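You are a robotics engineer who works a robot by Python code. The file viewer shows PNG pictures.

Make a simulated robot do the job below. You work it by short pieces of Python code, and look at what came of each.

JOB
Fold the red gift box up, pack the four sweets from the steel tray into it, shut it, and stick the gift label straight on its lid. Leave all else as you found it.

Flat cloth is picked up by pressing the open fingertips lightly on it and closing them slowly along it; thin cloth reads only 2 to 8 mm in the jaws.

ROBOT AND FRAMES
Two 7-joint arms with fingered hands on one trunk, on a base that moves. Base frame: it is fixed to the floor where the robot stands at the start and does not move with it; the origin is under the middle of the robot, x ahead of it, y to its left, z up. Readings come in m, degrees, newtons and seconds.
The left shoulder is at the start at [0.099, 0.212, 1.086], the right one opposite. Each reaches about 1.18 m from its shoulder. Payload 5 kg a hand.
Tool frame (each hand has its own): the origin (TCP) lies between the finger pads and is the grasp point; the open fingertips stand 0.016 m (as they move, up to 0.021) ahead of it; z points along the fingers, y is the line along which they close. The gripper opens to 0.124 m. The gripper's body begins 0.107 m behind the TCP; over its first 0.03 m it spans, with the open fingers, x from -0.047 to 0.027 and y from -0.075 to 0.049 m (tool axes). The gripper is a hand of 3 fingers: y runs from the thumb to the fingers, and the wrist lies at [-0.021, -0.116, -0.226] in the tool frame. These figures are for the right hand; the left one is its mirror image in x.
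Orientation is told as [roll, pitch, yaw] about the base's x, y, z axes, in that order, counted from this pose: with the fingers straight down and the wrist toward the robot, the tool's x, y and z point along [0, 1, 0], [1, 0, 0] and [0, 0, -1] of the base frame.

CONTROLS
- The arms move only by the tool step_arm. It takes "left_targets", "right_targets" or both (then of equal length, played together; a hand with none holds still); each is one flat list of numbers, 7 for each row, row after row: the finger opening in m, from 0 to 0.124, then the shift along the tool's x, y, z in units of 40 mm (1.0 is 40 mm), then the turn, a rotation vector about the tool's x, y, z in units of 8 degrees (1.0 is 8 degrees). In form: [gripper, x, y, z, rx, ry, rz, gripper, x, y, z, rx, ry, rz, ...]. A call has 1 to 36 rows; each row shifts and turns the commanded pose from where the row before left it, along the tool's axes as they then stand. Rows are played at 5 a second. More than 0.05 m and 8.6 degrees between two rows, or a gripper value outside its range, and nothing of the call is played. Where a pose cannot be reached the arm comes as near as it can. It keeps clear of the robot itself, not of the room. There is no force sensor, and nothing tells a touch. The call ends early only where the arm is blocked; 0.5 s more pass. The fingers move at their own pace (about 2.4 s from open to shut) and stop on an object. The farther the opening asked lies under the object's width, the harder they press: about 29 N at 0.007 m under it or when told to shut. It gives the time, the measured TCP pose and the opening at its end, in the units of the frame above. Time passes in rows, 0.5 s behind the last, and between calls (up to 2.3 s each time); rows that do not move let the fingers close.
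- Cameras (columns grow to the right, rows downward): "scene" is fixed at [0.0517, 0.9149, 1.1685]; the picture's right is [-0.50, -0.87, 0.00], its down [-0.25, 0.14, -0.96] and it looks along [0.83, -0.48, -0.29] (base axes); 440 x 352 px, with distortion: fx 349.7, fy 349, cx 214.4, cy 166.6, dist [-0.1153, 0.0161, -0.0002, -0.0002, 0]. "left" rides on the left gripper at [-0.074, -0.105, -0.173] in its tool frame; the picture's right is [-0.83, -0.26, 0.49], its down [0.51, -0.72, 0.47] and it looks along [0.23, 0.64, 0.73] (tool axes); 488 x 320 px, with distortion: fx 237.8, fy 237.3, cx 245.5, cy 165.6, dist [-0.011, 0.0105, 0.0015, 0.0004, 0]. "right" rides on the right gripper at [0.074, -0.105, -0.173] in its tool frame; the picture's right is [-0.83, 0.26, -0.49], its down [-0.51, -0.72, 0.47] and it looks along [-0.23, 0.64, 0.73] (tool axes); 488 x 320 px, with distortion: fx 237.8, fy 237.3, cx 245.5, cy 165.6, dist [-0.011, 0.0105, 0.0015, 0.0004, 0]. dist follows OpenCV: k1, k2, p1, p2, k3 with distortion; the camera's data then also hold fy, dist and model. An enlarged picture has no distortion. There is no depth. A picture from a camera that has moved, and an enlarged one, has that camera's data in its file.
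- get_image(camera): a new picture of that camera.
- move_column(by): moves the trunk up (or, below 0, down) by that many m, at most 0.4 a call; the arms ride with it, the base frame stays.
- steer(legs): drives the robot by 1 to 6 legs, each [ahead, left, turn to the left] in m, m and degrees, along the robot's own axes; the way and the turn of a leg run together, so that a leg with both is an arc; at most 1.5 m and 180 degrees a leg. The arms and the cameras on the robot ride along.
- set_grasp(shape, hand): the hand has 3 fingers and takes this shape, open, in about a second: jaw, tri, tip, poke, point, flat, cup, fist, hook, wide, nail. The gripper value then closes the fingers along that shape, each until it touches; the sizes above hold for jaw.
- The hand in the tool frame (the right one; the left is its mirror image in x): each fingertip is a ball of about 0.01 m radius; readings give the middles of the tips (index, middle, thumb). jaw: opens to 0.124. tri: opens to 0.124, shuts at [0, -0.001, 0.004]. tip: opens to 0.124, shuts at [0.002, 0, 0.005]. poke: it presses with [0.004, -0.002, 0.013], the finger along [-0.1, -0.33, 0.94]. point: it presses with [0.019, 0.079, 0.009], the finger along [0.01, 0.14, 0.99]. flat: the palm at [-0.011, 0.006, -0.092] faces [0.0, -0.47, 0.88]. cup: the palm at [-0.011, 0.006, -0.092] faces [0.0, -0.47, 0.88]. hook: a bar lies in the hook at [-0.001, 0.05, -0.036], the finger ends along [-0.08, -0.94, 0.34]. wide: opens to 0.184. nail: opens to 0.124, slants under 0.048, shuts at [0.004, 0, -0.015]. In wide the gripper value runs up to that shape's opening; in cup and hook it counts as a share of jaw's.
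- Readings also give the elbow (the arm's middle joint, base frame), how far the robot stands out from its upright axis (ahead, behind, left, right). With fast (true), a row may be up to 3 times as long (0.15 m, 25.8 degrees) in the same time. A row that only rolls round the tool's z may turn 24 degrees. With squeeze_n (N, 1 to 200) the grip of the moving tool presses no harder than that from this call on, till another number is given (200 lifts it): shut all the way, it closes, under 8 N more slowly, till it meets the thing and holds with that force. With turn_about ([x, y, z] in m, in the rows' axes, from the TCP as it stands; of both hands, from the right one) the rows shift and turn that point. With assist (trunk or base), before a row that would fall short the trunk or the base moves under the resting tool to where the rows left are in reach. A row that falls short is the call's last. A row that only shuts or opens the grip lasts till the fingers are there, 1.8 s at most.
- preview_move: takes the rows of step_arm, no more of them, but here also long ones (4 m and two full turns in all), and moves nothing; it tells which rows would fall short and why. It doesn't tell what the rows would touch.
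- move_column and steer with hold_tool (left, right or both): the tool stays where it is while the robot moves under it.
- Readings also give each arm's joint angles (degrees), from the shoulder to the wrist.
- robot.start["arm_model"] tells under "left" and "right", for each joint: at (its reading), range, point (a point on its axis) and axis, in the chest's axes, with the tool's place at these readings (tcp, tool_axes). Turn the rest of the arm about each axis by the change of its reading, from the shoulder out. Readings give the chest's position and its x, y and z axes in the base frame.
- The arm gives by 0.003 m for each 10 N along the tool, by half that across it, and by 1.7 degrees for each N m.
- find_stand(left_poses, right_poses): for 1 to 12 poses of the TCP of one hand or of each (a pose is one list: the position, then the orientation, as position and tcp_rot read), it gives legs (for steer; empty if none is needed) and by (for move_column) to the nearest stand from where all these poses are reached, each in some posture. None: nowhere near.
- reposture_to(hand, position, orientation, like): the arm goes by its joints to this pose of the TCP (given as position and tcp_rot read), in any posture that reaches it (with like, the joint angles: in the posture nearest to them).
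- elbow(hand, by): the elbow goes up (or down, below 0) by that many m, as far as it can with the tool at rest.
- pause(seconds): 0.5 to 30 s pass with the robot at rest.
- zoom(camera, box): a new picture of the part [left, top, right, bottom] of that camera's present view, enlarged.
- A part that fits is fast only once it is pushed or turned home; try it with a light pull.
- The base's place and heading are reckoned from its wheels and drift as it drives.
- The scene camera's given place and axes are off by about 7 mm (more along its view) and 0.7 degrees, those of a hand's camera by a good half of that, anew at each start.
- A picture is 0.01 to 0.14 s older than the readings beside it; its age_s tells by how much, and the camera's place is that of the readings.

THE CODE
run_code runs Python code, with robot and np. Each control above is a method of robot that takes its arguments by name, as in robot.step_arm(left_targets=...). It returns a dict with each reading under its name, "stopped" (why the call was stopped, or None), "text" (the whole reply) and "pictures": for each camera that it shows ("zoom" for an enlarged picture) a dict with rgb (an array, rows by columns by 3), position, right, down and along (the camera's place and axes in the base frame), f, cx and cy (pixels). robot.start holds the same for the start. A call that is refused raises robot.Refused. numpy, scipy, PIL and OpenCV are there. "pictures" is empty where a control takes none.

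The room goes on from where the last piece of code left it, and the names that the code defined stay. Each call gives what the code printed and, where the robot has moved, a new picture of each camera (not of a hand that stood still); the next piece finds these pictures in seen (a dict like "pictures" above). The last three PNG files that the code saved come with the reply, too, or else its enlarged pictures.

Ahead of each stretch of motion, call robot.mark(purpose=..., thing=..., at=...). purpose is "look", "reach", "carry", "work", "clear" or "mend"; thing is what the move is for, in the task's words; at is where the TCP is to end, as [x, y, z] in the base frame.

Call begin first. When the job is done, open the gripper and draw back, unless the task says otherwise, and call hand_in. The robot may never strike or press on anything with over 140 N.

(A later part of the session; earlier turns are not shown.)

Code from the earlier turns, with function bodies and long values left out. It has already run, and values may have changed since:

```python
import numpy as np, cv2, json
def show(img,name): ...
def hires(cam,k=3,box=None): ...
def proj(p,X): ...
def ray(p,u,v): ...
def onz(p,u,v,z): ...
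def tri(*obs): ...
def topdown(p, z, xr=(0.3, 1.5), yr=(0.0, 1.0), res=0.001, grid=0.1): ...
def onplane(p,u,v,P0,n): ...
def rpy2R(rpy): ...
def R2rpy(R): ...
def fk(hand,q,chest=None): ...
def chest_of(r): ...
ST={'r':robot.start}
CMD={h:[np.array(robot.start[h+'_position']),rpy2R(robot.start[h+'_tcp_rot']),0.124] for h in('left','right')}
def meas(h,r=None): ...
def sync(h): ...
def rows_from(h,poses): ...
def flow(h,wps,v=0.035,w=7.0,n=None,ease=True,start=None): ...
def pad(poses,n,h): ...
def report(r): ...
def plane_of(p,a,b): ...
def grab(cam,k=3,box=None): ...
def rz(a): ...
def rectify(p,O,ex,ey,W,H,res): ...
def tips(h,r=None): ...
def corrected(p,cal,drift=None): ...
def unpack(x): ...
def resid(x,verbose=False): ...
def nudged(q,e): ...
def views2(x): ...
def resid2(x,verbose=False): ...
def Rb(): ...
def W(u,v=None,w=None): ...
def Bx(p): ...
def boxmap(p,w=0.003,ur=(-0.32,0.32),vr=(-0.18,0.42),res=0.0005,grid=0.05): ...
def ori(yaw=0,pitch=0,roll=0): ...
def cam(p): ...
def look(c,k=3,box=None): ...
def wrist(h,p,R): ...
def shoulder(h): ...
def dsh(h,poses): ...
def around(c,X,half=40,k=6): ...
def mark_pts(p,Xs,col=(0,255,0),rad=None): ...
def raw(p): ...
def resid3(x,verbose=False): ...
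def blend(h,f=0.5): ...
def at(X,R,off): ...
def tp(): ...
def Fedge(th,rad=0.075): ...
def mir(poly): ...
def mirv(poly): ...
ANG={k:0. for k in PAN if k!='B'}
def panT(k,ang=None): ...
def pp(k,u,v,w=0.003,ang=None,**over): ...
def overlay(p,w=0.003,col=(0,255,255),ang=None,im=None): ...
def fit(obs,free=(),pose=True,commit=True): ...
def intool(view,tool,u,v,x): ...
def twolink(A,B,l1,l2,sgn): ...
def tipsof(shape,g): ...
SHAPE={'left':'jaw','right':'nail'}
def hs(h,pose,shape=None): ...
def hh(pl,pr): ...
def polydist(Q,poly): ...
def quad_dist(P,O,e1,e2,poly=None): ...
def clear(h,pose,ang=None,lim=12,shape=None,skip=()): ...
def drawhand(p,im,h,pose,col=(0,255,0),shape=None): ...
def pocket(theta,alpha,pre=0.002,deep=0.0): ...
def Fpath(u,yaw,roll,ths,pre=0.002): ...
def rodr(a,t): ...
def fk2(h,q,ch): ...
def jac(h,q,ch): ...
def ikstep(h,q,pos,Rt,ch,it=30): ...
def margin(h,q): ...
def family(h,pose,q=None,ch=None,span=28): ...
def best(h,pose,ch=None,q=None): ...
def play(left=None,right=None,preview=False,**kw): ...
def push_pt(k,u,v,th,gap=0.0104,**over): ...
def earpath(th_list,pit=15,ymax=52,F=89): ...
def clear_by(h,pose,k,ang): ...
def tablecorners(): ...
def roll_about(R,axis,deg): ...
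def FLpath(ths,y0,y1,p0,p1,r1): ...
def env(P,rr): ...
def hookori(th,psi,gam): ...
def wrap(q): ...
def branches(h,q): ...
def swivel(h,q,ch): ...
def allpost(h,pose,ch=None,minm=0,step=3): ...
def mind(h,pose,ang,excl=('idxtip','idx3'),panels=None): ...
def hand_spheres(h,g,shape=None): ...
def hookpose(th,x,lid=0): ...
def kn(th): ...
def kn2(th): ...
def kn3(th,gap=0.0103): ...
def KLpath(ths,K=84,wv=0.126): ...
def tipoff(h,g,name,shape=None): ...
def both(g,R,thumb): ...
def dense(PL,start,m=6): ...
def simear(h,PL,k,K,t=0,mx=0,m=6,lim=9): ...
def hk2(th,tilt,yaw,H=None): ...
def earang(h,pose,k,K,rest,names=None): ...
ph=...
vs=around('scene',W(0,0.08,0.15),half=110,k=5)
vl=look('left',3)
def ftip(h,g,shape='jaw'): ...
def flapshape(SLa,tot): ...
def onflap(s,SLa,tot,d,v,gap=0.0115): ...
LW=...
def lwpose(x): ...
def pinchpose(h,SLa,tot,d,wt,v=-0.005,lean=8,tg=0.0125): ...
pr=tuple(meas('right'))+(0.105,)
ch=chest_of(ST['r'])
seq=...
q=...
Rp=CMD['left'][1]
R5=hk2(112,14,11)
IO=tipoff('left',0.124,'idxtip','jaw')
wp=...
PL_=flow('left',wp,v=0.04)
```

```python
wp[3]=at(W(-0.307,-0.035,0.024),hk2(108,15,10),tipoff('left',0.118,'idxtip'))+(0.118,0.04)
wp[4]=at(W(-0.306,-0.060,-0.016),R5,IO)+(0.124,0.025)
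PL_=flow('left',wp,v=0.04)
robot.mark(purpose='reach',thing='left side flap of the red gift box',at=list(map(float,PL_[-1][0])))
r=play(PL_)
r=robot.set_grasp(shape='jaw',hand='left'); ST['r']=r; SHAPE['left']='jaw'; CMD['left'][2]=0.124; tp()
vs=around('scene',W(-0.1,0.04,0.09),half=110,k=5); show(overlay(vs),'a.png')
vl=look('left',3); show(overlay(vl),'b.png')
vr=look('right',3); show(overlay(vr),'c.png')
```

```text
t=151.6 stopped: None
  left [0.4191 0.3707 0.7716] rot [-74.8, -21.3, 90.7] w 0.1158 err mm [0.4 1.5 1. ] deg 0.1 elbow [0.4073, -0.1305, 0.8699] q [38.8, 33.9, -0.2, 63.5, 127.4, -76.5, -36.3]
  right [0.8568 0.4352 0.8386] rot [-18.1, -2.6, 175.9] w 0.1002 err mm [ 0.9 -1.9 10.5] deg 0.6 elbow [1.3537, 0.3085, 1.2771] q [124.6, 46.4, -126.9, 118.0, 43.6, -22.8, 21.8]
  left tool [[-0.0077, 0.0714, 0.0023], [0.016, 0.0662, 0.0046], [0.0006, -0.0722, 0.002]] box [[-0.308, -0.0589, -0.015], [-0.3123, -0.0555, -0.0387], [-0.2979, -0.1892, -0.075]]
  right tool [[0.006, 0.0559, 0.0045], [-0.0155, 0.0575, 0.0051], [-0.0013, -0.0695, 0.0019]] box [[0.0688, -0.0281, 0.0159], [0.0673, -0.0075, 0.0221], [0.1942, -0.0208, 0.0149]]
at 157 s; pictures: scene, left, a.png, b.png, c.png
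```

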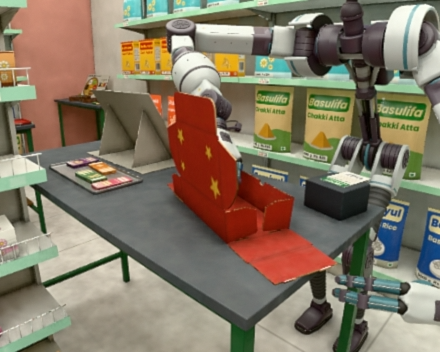

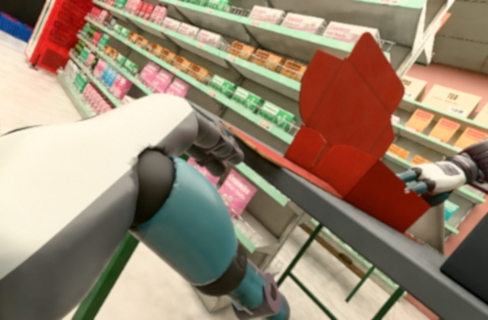

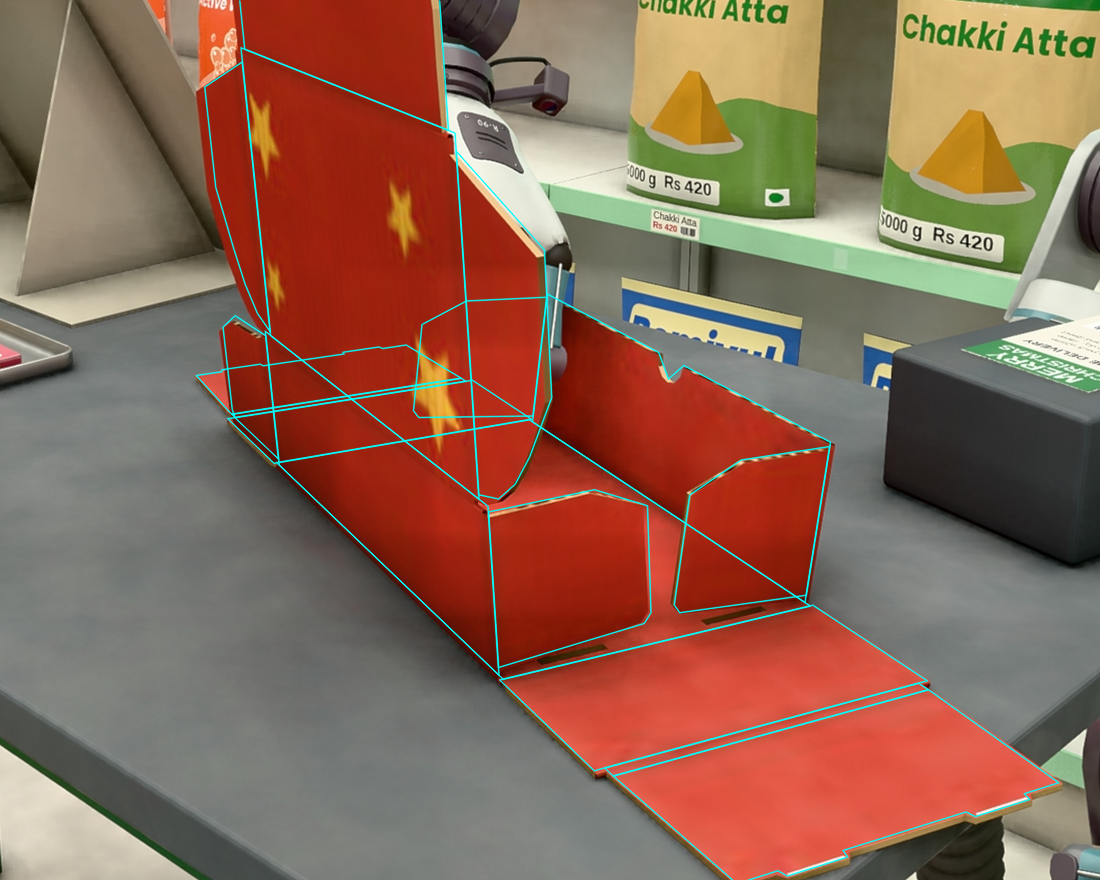

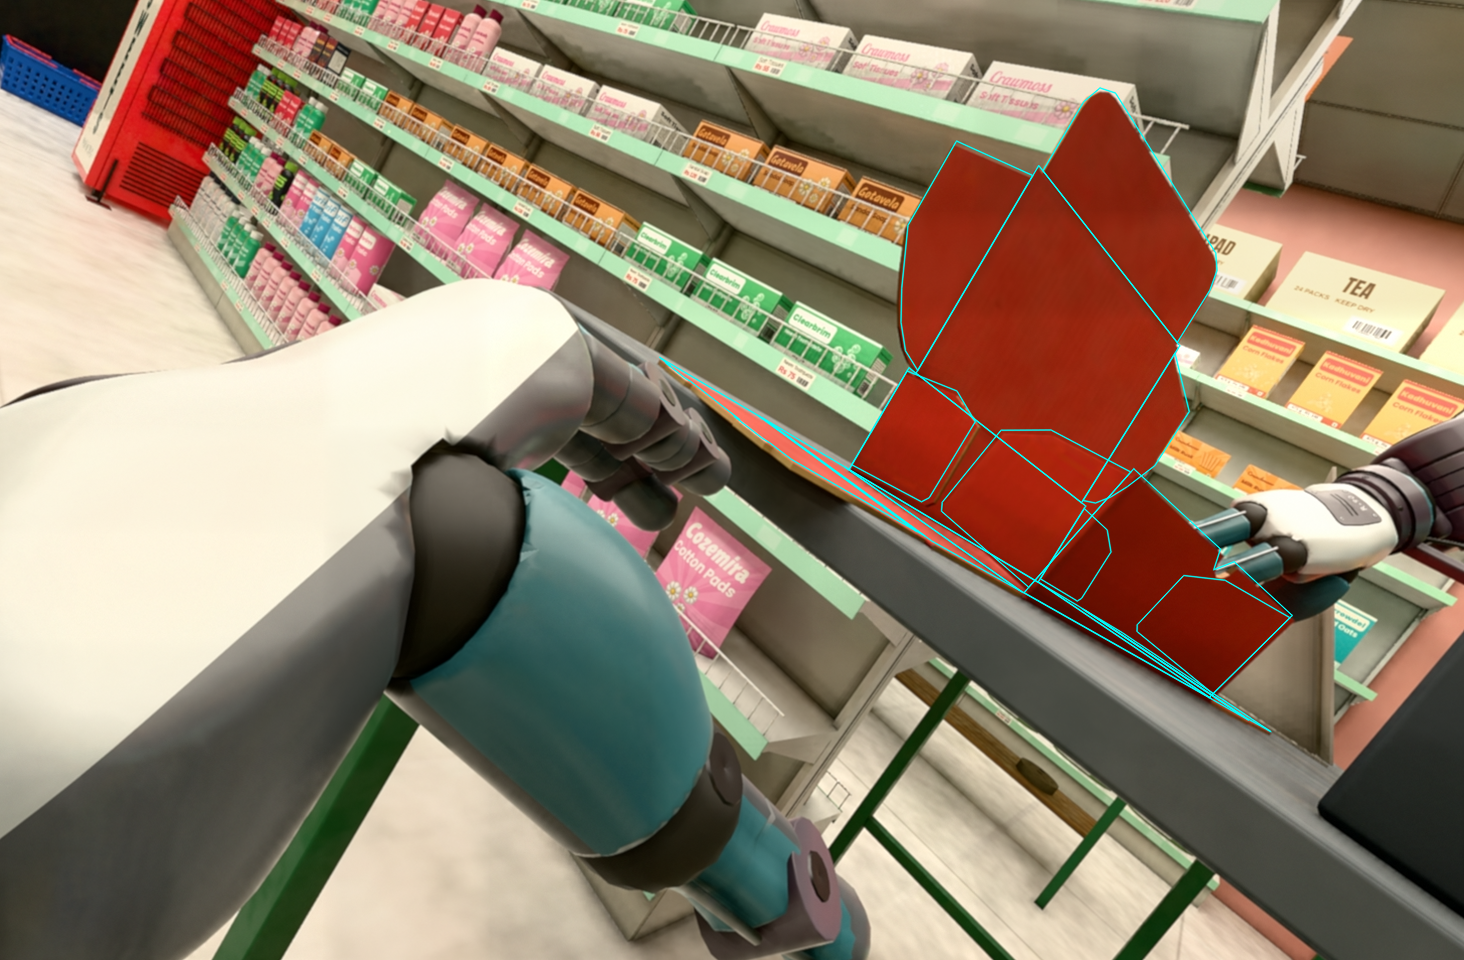

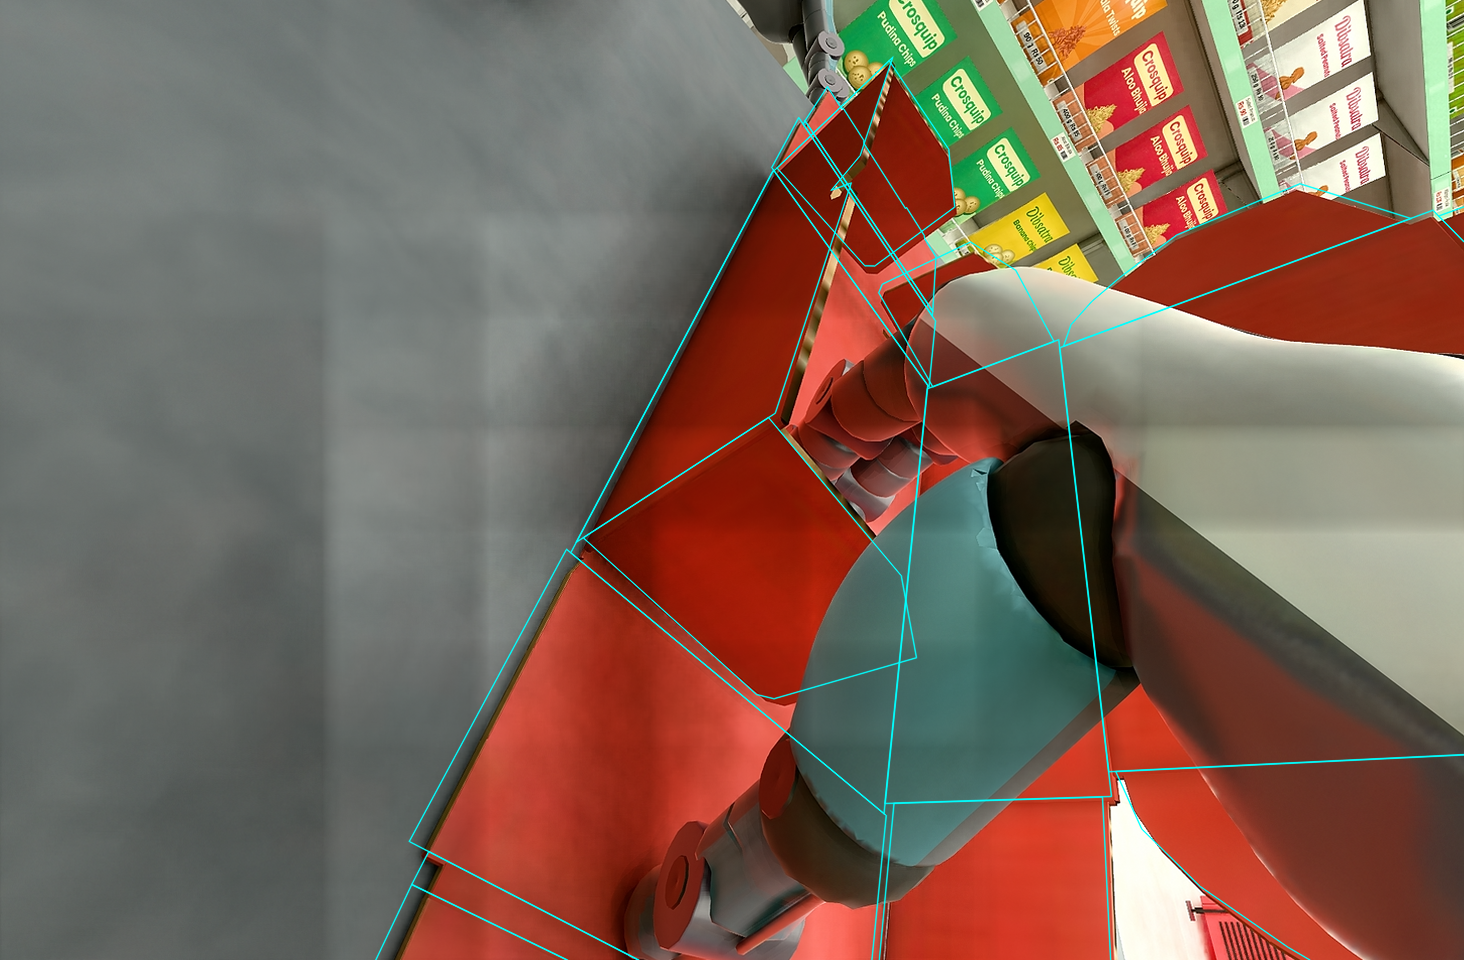

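```python
LW=[(0,0,0.0655,-0.057,114,15,11,0.124),(12,10,0.061,-0.053,121,17,10,0.115),(32,18,0.054,-0.042,138,22,9,0.10),(55,23,0.050,-0.030,156,30,8,0.085),(78,27,0.048,-0.018,172,38,8,0.074),(90,45,0.048,-0.012,180,46,6,0.068)]
wp=[lwpose(x)[0] for x in LW]
wp[0]=(wp[0][0]+[0,0,-0.003],)+wp[0][1:]+(0.018,); wp[1]=wp[1]+(0.014,)
PL_=flow('left',wp,v=0.022)
for p_ in PL_: print(np.round(Bx(p_[0]+p_[1]@tipoff('left',p_[2],'thtip')),3),np.round(Bx(p_[0]+p_[1]@tipoff('left',p_[2],'idxtip')),3),clear('left',p_,lim=12,skip=('SL','PL','IL')))
robot.mark(purpose='work',thing='left side wall of the red gift box',at=list(map(float,PL_[-1][0])))
r=play(PL_); tp(); ANG.update(flapshape(90,45))
vs=around('scene',W(-0.1,0.04,0.09),half=110,k=5); show(overlay(vs),'a.png')
vl=look('left',3); show(overlay(vl),'b.png')
vr=look('right',3); show(overlay(vr),'c.png')
```

```text
[-0.286 -0.189 -0.076] [-0.294 -0.059 -0.016] {}
[-0.27  -0.186 -0.078] [-0.276 -0.057 -0.015] {'table': (10, 'idxtip')}
[-0.27  -0.182 -0.075] [-0.273 -0.057 -0.009] {'table': (8, 'idxtip')}
[-0.272 -0.176 -0.062] [-0.272 -0.056  0.007] {'table': (7, 'idxtip')}
[-0.273 -0.169 -0.047] [-0.27  -0.054  0.025] {'table': (8, 'midtip')}
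[-0.275 -0.156 -0.035] [-0.265 -0.052  0.043] {}
[-0.272 -0.138 -0.021] [-0.254 -0.047  0.062] {}
[-0.267 -0.119 -0.008] [-0.242 -0.042  0.08 ] {}
[-0.261 -0.103  0.006] [-0.228 -0.038  0.094] {}
[-0.253 -0.087  0.02 ] [-0.212 -0.034  0.107] {'table': (12, 'thtip')}
[-0.242 -0.072  0.033] [-0.196 -0.032  0.117] {}
[-0.228 -0.059  0.045] [-0.177 -0.029  0.126] {}
[-0.212 -0.046  0.056] [-0.156 -0.027  0.133] {}
[-0.194 -0.035  0.062] [-0.135 -0.026  0.132] {}
[-0.176 -0.027  0.066] [-0.113 -0.025  0.129] {}
[-0.166 -0.022  0.067] [-0.102 -0.024  0.127] {}
t=161.0 stopped: None
  left [0.5975 0.4609 0.9213] rot [0.2, -44.2, 1.0] w 0.0615 err mm [1.  0.7 2. ] deg 0.3 elbow [0.4342, 0.0524, 0.9235] q [63.4, 26.1, -14.3, 71.4, 113.3, -98.4, -77.1]
  right [0.8566 0.4352 0.8386] rot [-18.1, -2.6, 176.0] w 0.1002 err mm [ 0.7 -1.9 10.5] deg 0.5 elbow [1.3537, 0.3085, 1.2771] q [124.5, 46.4, -126.9, 117.9, 43.5, -22.8, 21.8]
  left tool [[-0.0086, 0.0407, 0.0059], [0.0159, 0.0423, 0.0049], [-0.0005, -0.0397, 0.0035]] box [[-0.1017, -0.0238, 0.1263], [-0.1037, 0.0006, 0.1282], [-0.1615, -0.0216, 0.072]]
  right tool [[0.006, 0.0559, 0.0045], [-0.0155, 0.0575, 0.0051], [-0.0013, -0.0695, 0.0019]] box [[0.0686, -0.0282, 0.0159], [0.0671, -0.0076, 0.0221], [0.194, -0.0207, 0.0149]]
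at 161 s; pictures: scene, left, a.png, b.png, c.png
```

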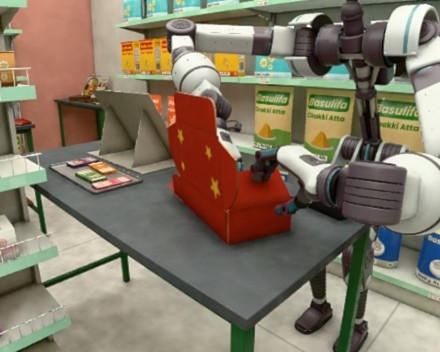

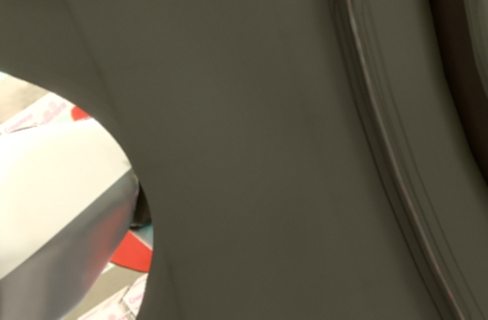

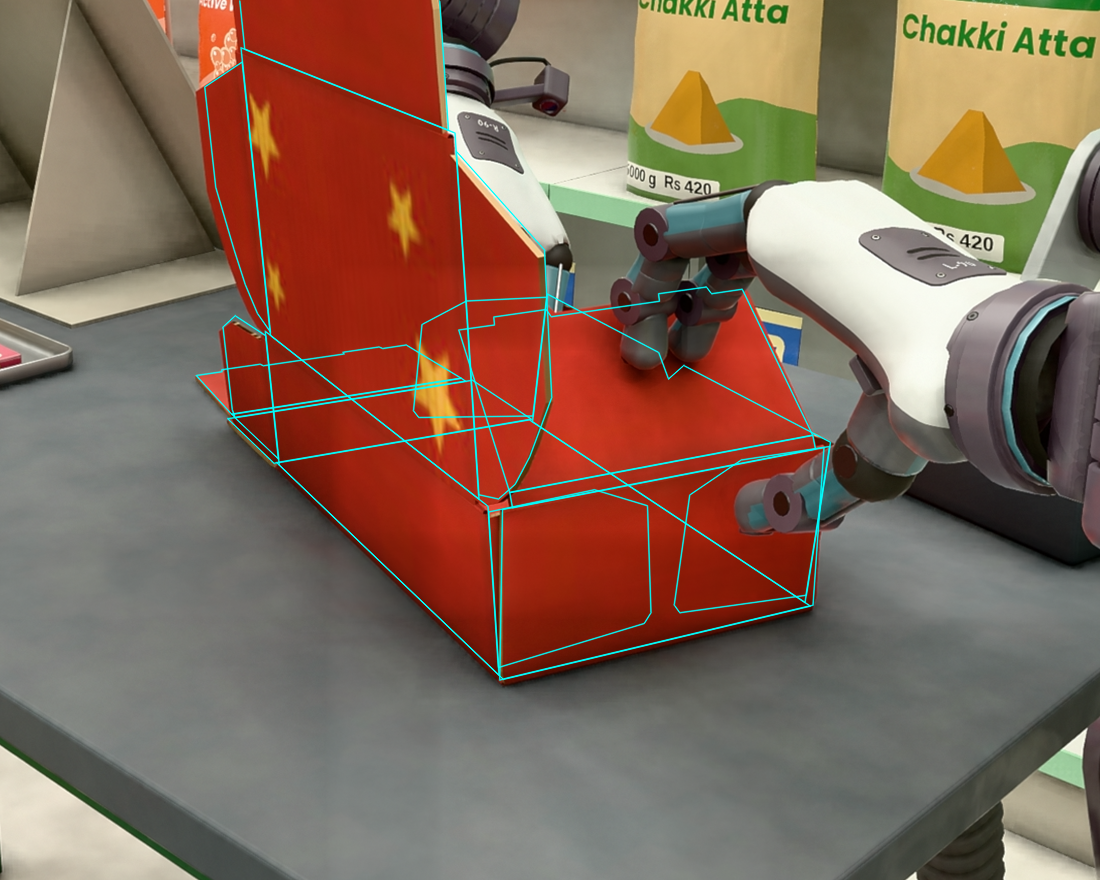

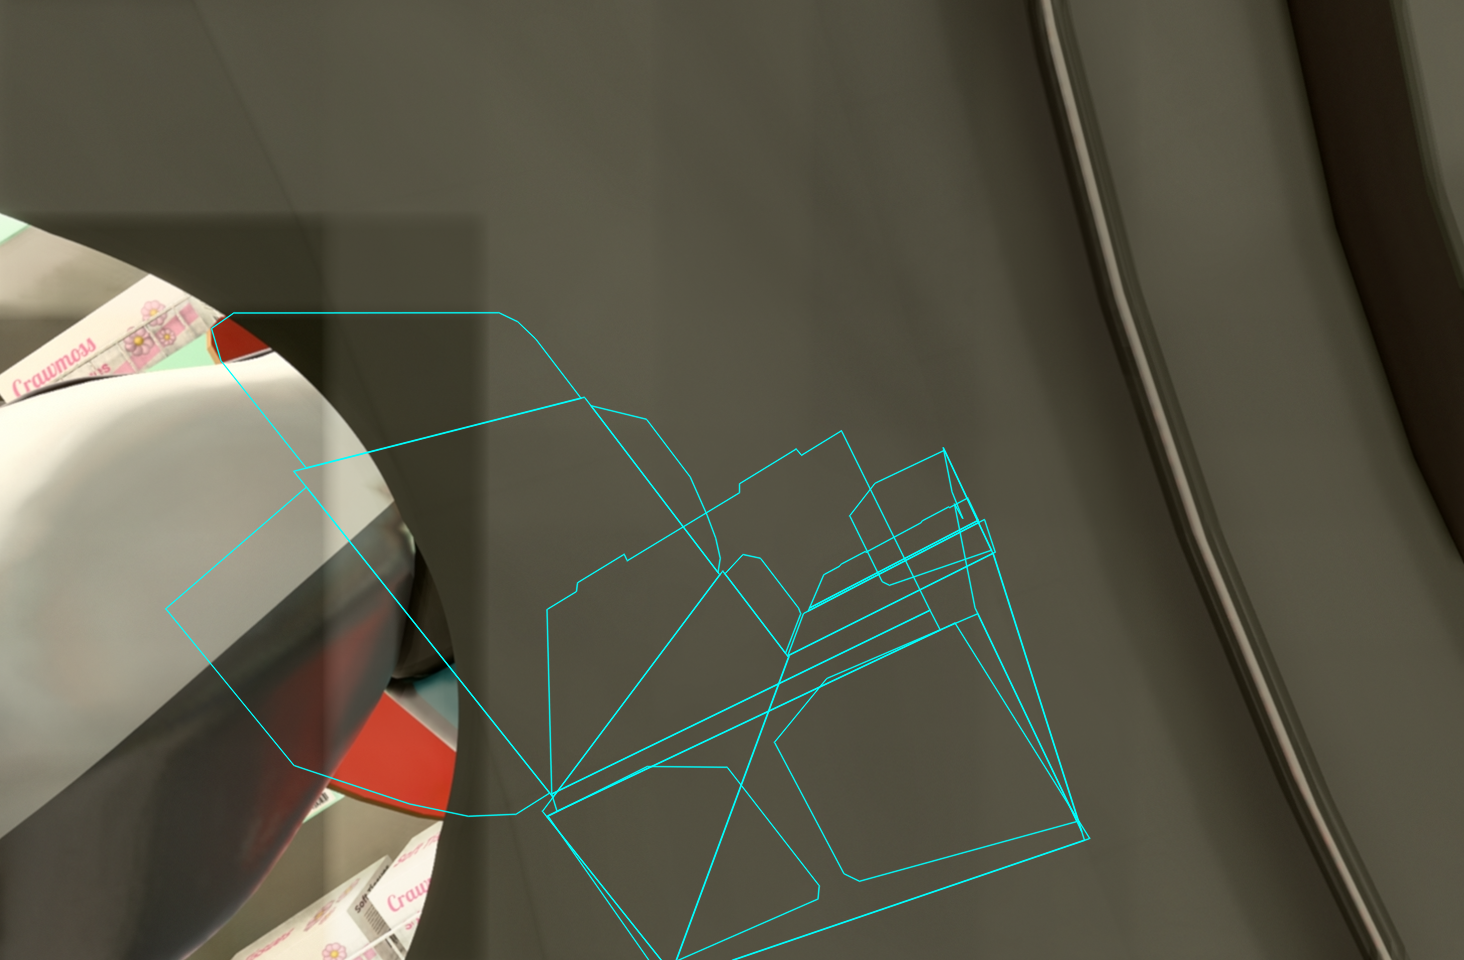

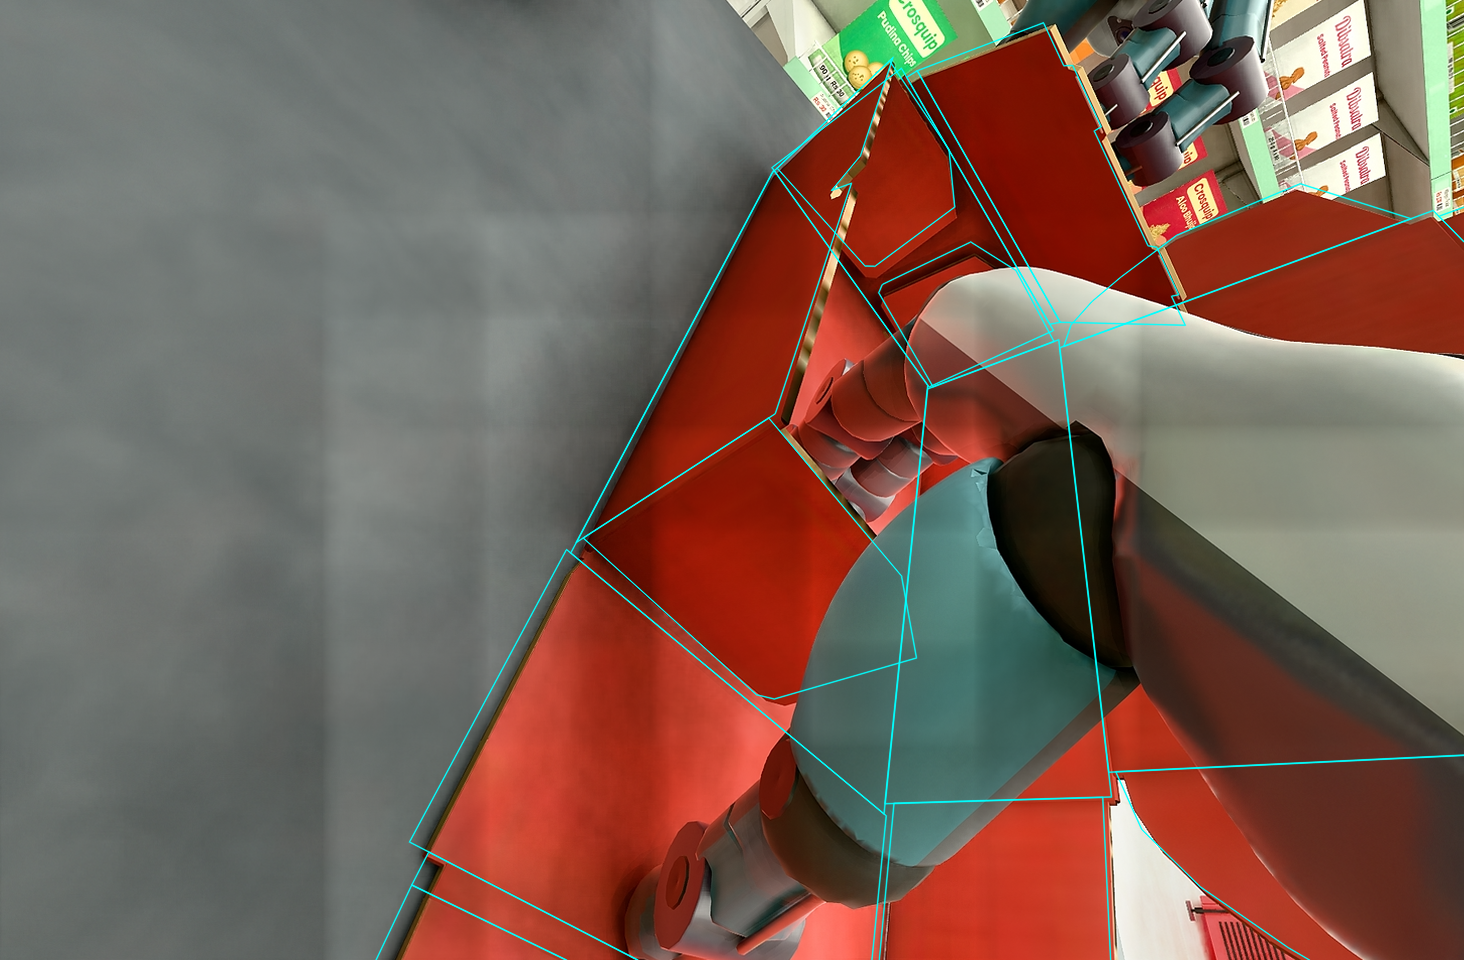

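```python
x=(89,80,0.050,-0.010,180,56,3,0.066); w1=lwpose(x)[0]
wp=[w1[:2]+(0.072,)]
for x in((89,108,0.052,0.040),(89,135,0.052,0.030),(89.5,157,0.052,0.025)):
    p_,a,pit=pinchpose('left',*x); wp.append(p_[:2]+(p_[2]+0.006,)); print(pit,p_[2])
wp[0]=wp[0][:2]+(0.068,)
PL_=flow('left',wp,v=0.016)
for p_ in PL_: print(np.round(Bx(p_[0]+p_[1]@tipoff('left',p_[2]-0.006,'thtip')),3),np.round(Bx(p_[0]+p_[1]@ftip('left',p_[2]-0.006)),3),round(p_[2],3),clear('left',p_,lim=12,skip=('SL','PL','IL')))
robot.mark(purpose='work',thing='inner flap of the left side wall',at=list(map(float,PL_[-1][0])))
r=play(PL_); tp(); ANG.update(flapshape(89.5,157))
vs=around('scene',W(-0.1,0.0,0.06),half=60,k=8); show(overlay(vs),'a.png')
vl=look('left',3); show(overlay(vl),'b.png')
vr=around('right',W(-0.11,0,0.04),half=100,k=6); show(vr['rgb'],'c.png')
```

```text
25.746877094663223 0.06096943359215749
16.778791813978653 0.04929229030388031
8.737798814483874 0.033839374678528225
[-0.158 -0.021  0.067] [-0.096 -0.012  0.119] 0.068 {}
[-0.15  -0.018  0.061] [-0.082 -0.01   0.106] 0.068 {'FL': (11, 'thtip')}
[-0.146 -0.009  0.051] [-0.075 -0.007  0.09 ] 0.067 {'FL': (7, 'thtip')}
[-0.144 -0.005  0.041] [-0.073 -0.005  0.072] 0.065 {'FL': (6, 'thtip'), 'KL': (10, 'thtip')}
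[-0.145 -0.006  0.033] [-0.078 -0.004  0.053] 0.056 {'FL': (6, 'thtip'), 'KL': (11, 'thtip')}
[-0.144 -0.006  0.029] [-0.086 -0.004  0.041] 0.045 {'FL': (6, 'thtip'), 'KL': (10, 'thtip')}
[-0.144 -0.006  0.028] [-0.091 -0.004  0.036] 0.04 {'FL': (6, 'thtip'), 'KL': (11, 'thtip')}
t=162.9 stopped: None
  left [0.617  0.4698 0.8562] rot [8.2, -9.1, -5.9] w 0.0469 err mm [ 1.1 -0.8  1.6] deg 0.2 elbow [0.414, 0.0523, 0.9394] q [66.0, 29.5, -27.8, 84.4, 87.3, -93.6, -78.6]
  right [0.8566 0.4353 0.8386] rot [-18.1, -2.6, 175.9] w 0.1002 err mm [ 0.7 -1.8 10.5] deg 0.6 elbow [1.3537, 0.3085, 1.2771] q [124.5, 46.4, -126.9, 117.9, 43.5, -22.8, 21.8]
  left tool [[-0.0082, 0.0343, 0.0052], [0.015, 0.0342, 0.0048], [-0.0016, -0.0296, 0.0033]] box [[-0.0822, -0.0162, 0.0363], [-0.0824, 0.0067, 0.0399], [-0.1456, -0.0086, 0.0289]]
  right tool [[0.006, 0.0559, 0.0045], [-0.0155, 0.0575, 0.0051], [-0.0013, -0.0695, 0.0019]] box [[0.0686, -0.028, 0.0159], [0.0671, -0.0074, 0.0221], [0.194, -0.0207, 0.0149]]
at 163 s; pictures: scene, left, a.png, b.png, c.png
```

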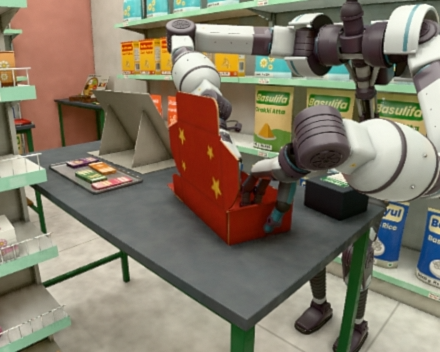

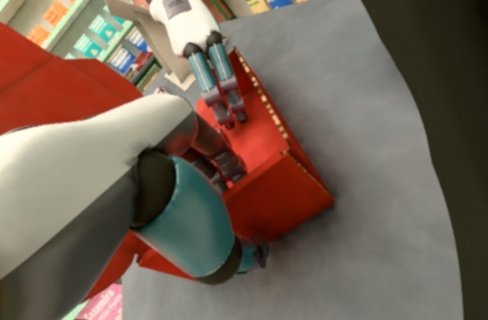

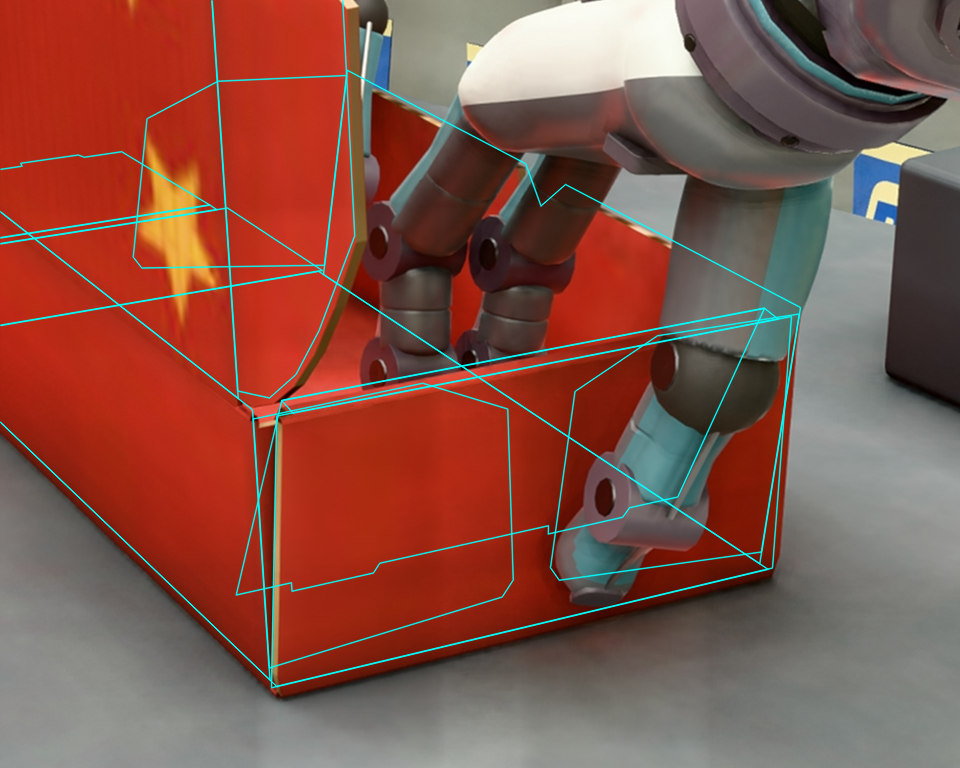

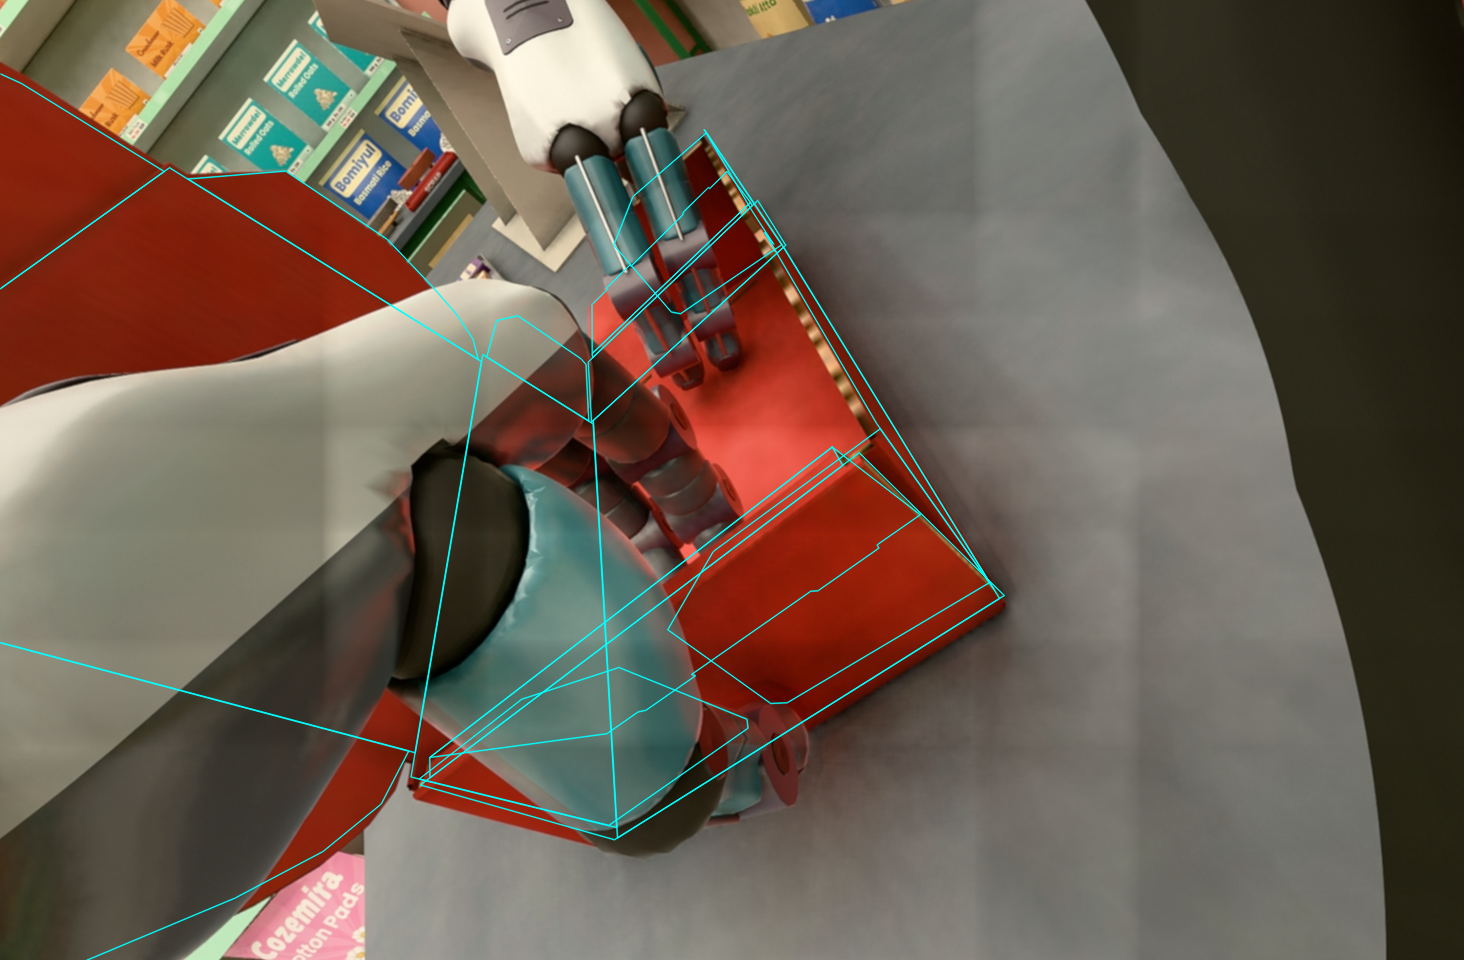

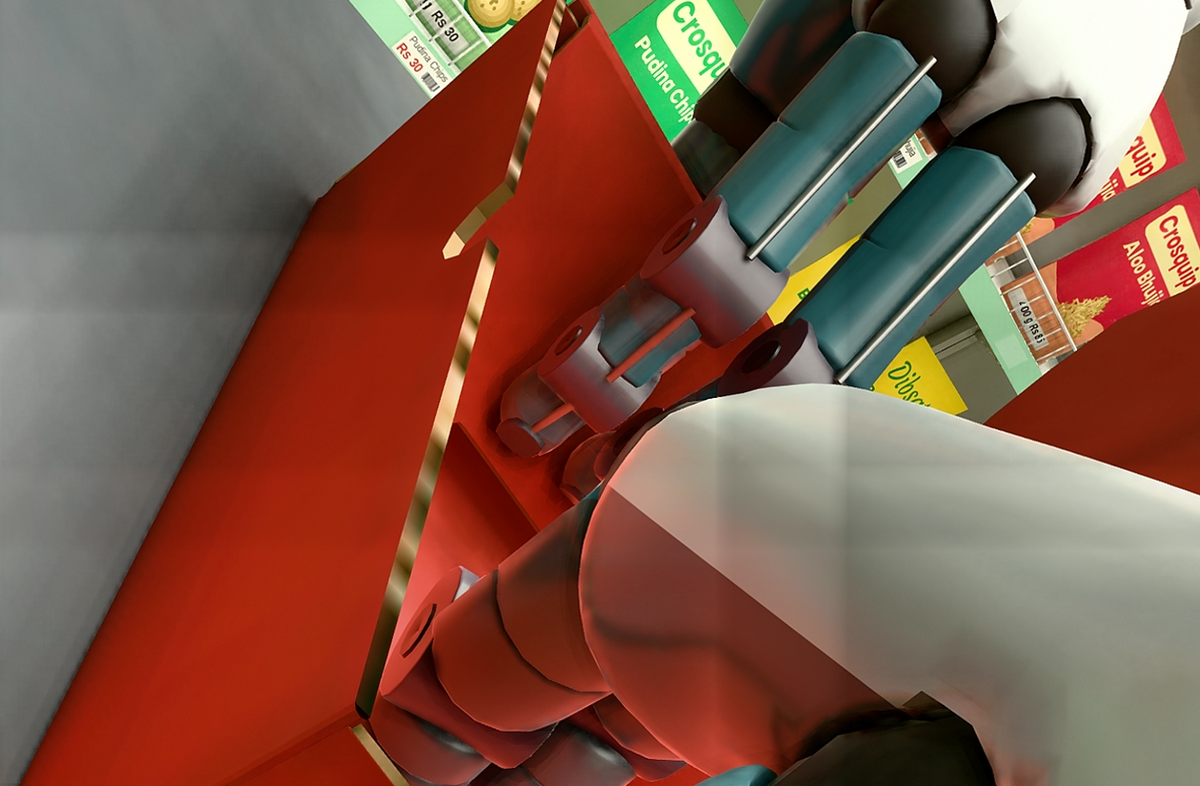

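```python
p1,a,pit=pinchpose('left',90,169,0.052,0.023); p2,a,pit=pinchpose('left',90,180,0.052,0.022,tg=0.0104)
print(np.round(Bx(p1[0]),4),p1[2],np.round(Bx(p2[0]),4),p2[2])
PL_=flow('left',[p1[:2]+(0.022,0.006),p2[:2]+(0.006,0.006)],v=0.006,ease=False)
PL_+=[p2[:2]+(0.002,)]
print(len(PL_))
robot.mark(purpose='work',thing='tabs of the left side wall',at=list(map(float,PL_[-1][0])))
r=play(PL_); tp(); ANG.update(flapshape(90,180))
vs=around('scene',W(-0.1,0.0,0.06),half=60,k=8); show(overlay(vs),'a.png')
vl=look('left',3); show(overlay(vl),'b.png')
vr=around('right',W(-0.11,0,0.04),half=100,k=6); show(vr['rgb'],'c.png')
```

```text
[-0.1223 -0.0074  0.0312] 0.0238932959999242 [-0.1258 -0.0074  0.0287] 0.012003810754240132
5
t=165.1 stopped: None
  left [0.6099 0.471  0.8495] rot [7.9, -1.4, -4.9] w 0.0284 err mm [ 1.7 -0.2  1.7] deg 0.2 elbow [0.4079, 0.0525, 0.9517] q [67.2, 30.4, -30.8, 86.8, 81.4, -93.4, -75.9]
  right [0.8554 0.4353 0.8375] rot [-18.2, -2.5, 176.0] w 0.1002 err mm [-0.5 -1.8  9.4] deg 0.5 elbow [1.3516, 0.3085, 1.2769] q [124.5, 46.3, -126.9, 117.9, 43.5, -23.0, 21.8]
  left tool [[-0.0085, 0.025, 0.0054], [0.0156, 0.0246, 0.0038], [-0.0009, -0.0173, 0.0021]] box [[-0.099, -0.0153, 0.0245], [-0.0994, 0.0084, 0.0294], [-0.1413, -0.008, 0.0277]]
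  right tool [[0.0056, 0.0568, 0.0053], [-0.0155, 0.0575, 0.0051], [-0.002, -0.0679, 0.0025]] box [[0.0665, -0.0276, 0.0141], [0.0659, -0.0076, 0.0209], [0.1912, -0.0199, 0.0137]]
at 165 s; pictures: scene, left, a.png, b.png, c.png
```

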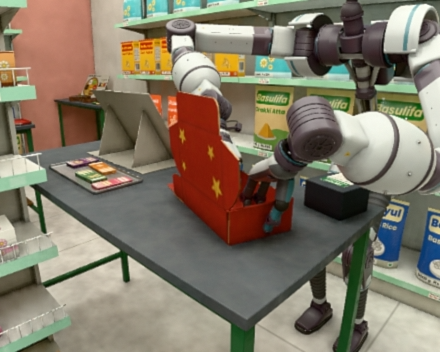

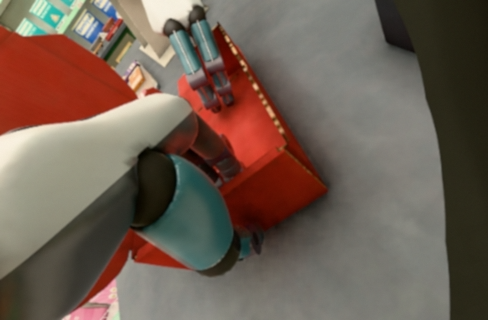

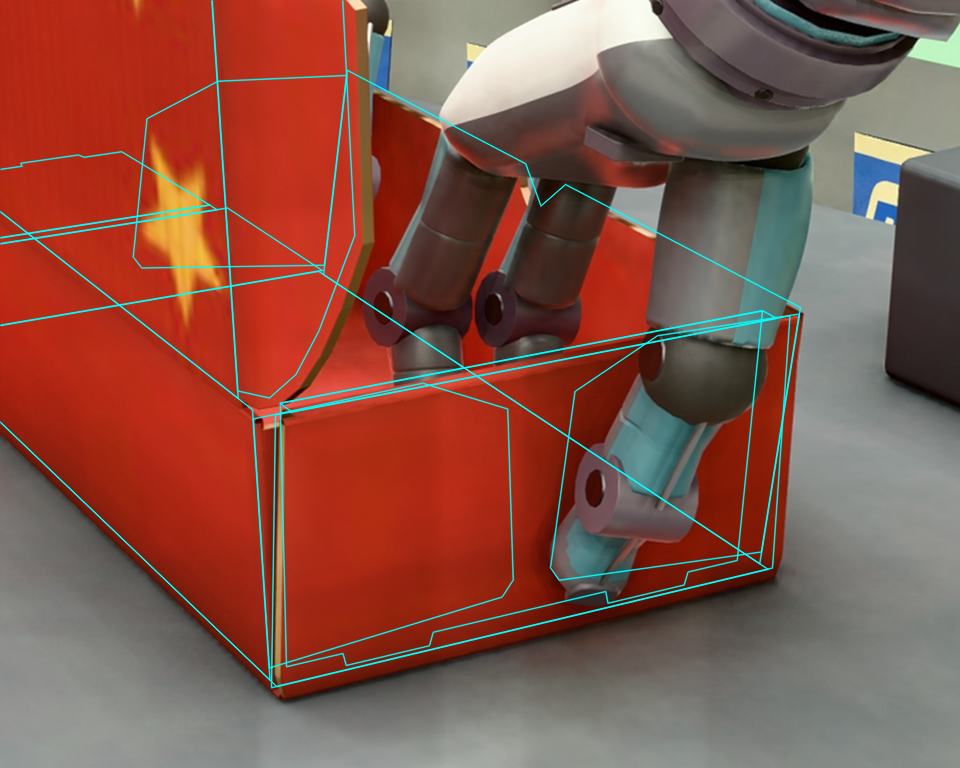

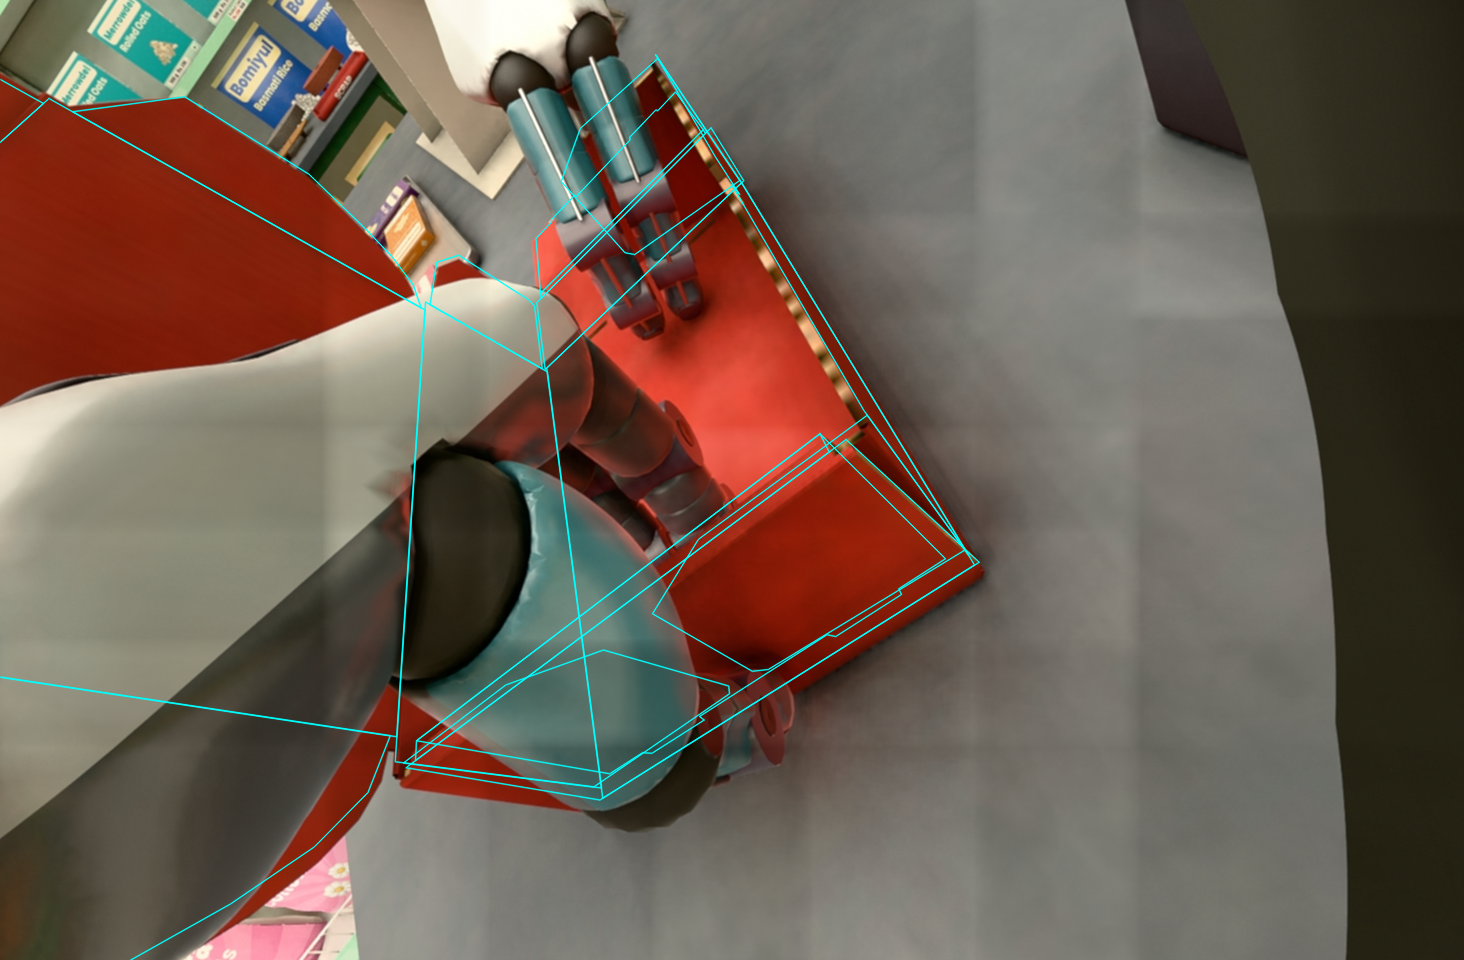

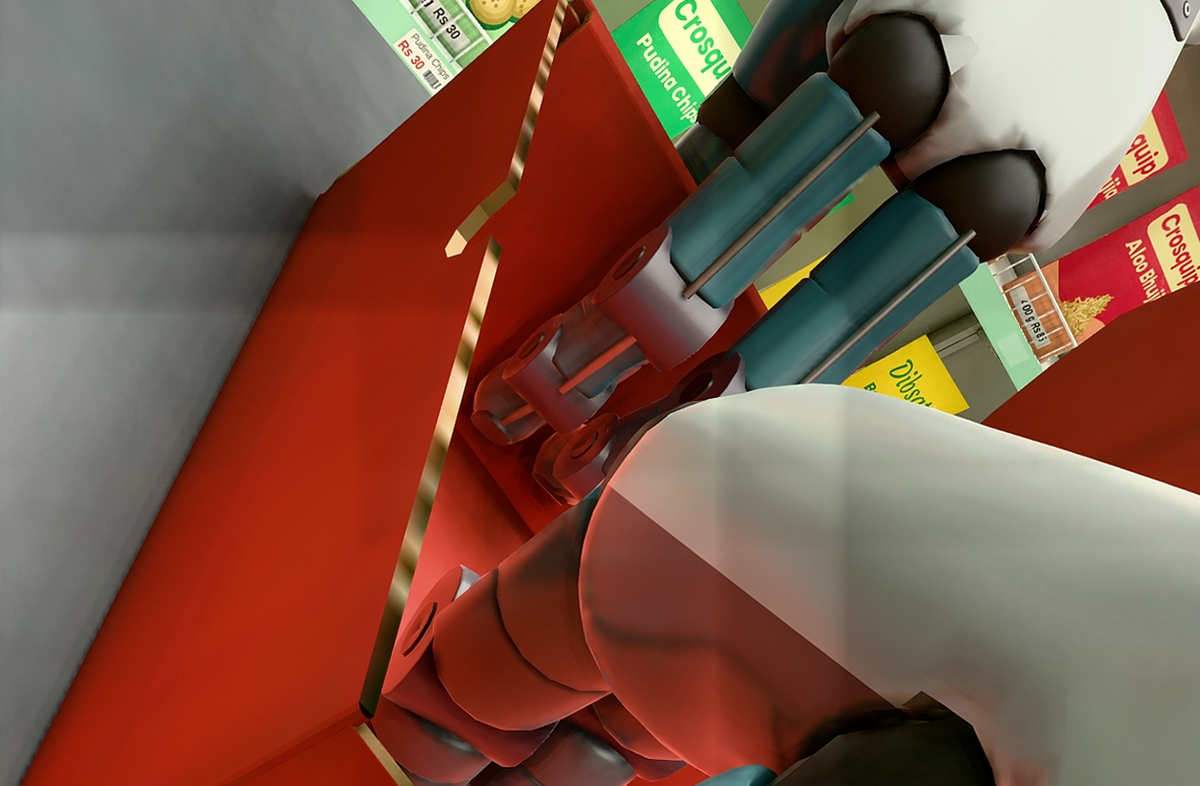

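```python
ANG.update(SL=89,PL=85,IL=85)
vz=around('right',W(-0.11,-0.01,0.008),half=40,k=12); im=np.clip((vz['rgb']/255.)**0.6*255,0,255).astype(np.uint8); show(overlay(vz,im=im.copy()),'a.png')
vz2=around('right',W(-0.125,-0.074,0.07),half=40,k=12); im=np.clip((vz2['rgb']/255.)**0.6*255,0,255).astype(np.uint8); show(im,'b.png')
vz3=around('scene',W(-0.125,0.078,0.05),half=36,k=14); im=np.clip((vz3['rgb']/255.)**0.7*255,0,255).astype(np.uint8); show(im,'c.png')
print(ST['r']['text'])
```

```text
time: 165.1
left_position: [0.6099, 0.471, 0.8495]
left_tcp_rot: [7.9, -1.4, -4.9]
left_width: 0.0284
left_shape: jaw
left_fingertips: [[-0.0085, 0.025, 0.0054], [0.0156, 0.0246, 0.0038], [-0.0009, -0.0173, 0.0021]]
left_joint angles: [67.2, 30.4, -30.8, 86.8, 81.4, -93.4, -75.9]
left_elbow: [0.4079, 0.0525, 0.9517]
right_position: [0.8554, 0.4353, 0.8375]
right_tcp_rot: [-18.2, -2.5, 176.0]
right_width: 0.1002
right_shape: jaw
right_fingertips: [[0.0056, 0.0568, 0.0053], [-0.0155, 0.0575, 0.0051], [-0.002, -0.0679, 0.0025]]
right_joint angles: [124.5, 46.3, -126.9, 117.9, 43.5, -23.0, 21.8]
right_elbow: [1.3516, 0.3085, 1.2769]
left joints allow a turn about the tool's z of: [120.0, -210.0]
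trunk travel left (down, up): [-0.442, 0.121]
robot x, y, heading: [0.9146, -0.2146, 102.1]
stands out: [0.817, 0.26, 0.531, 0.63]
chest position: [0.9032, -0.1681, 1.257]
chest axes: [[-0.1863, 0.8773, -0.4422], [-0.9782, -0.2075, 0.0004], [-0.0914, 0.4327, 0.8969]]
at 165 s; pictures: a.png, b.png, c.png
```

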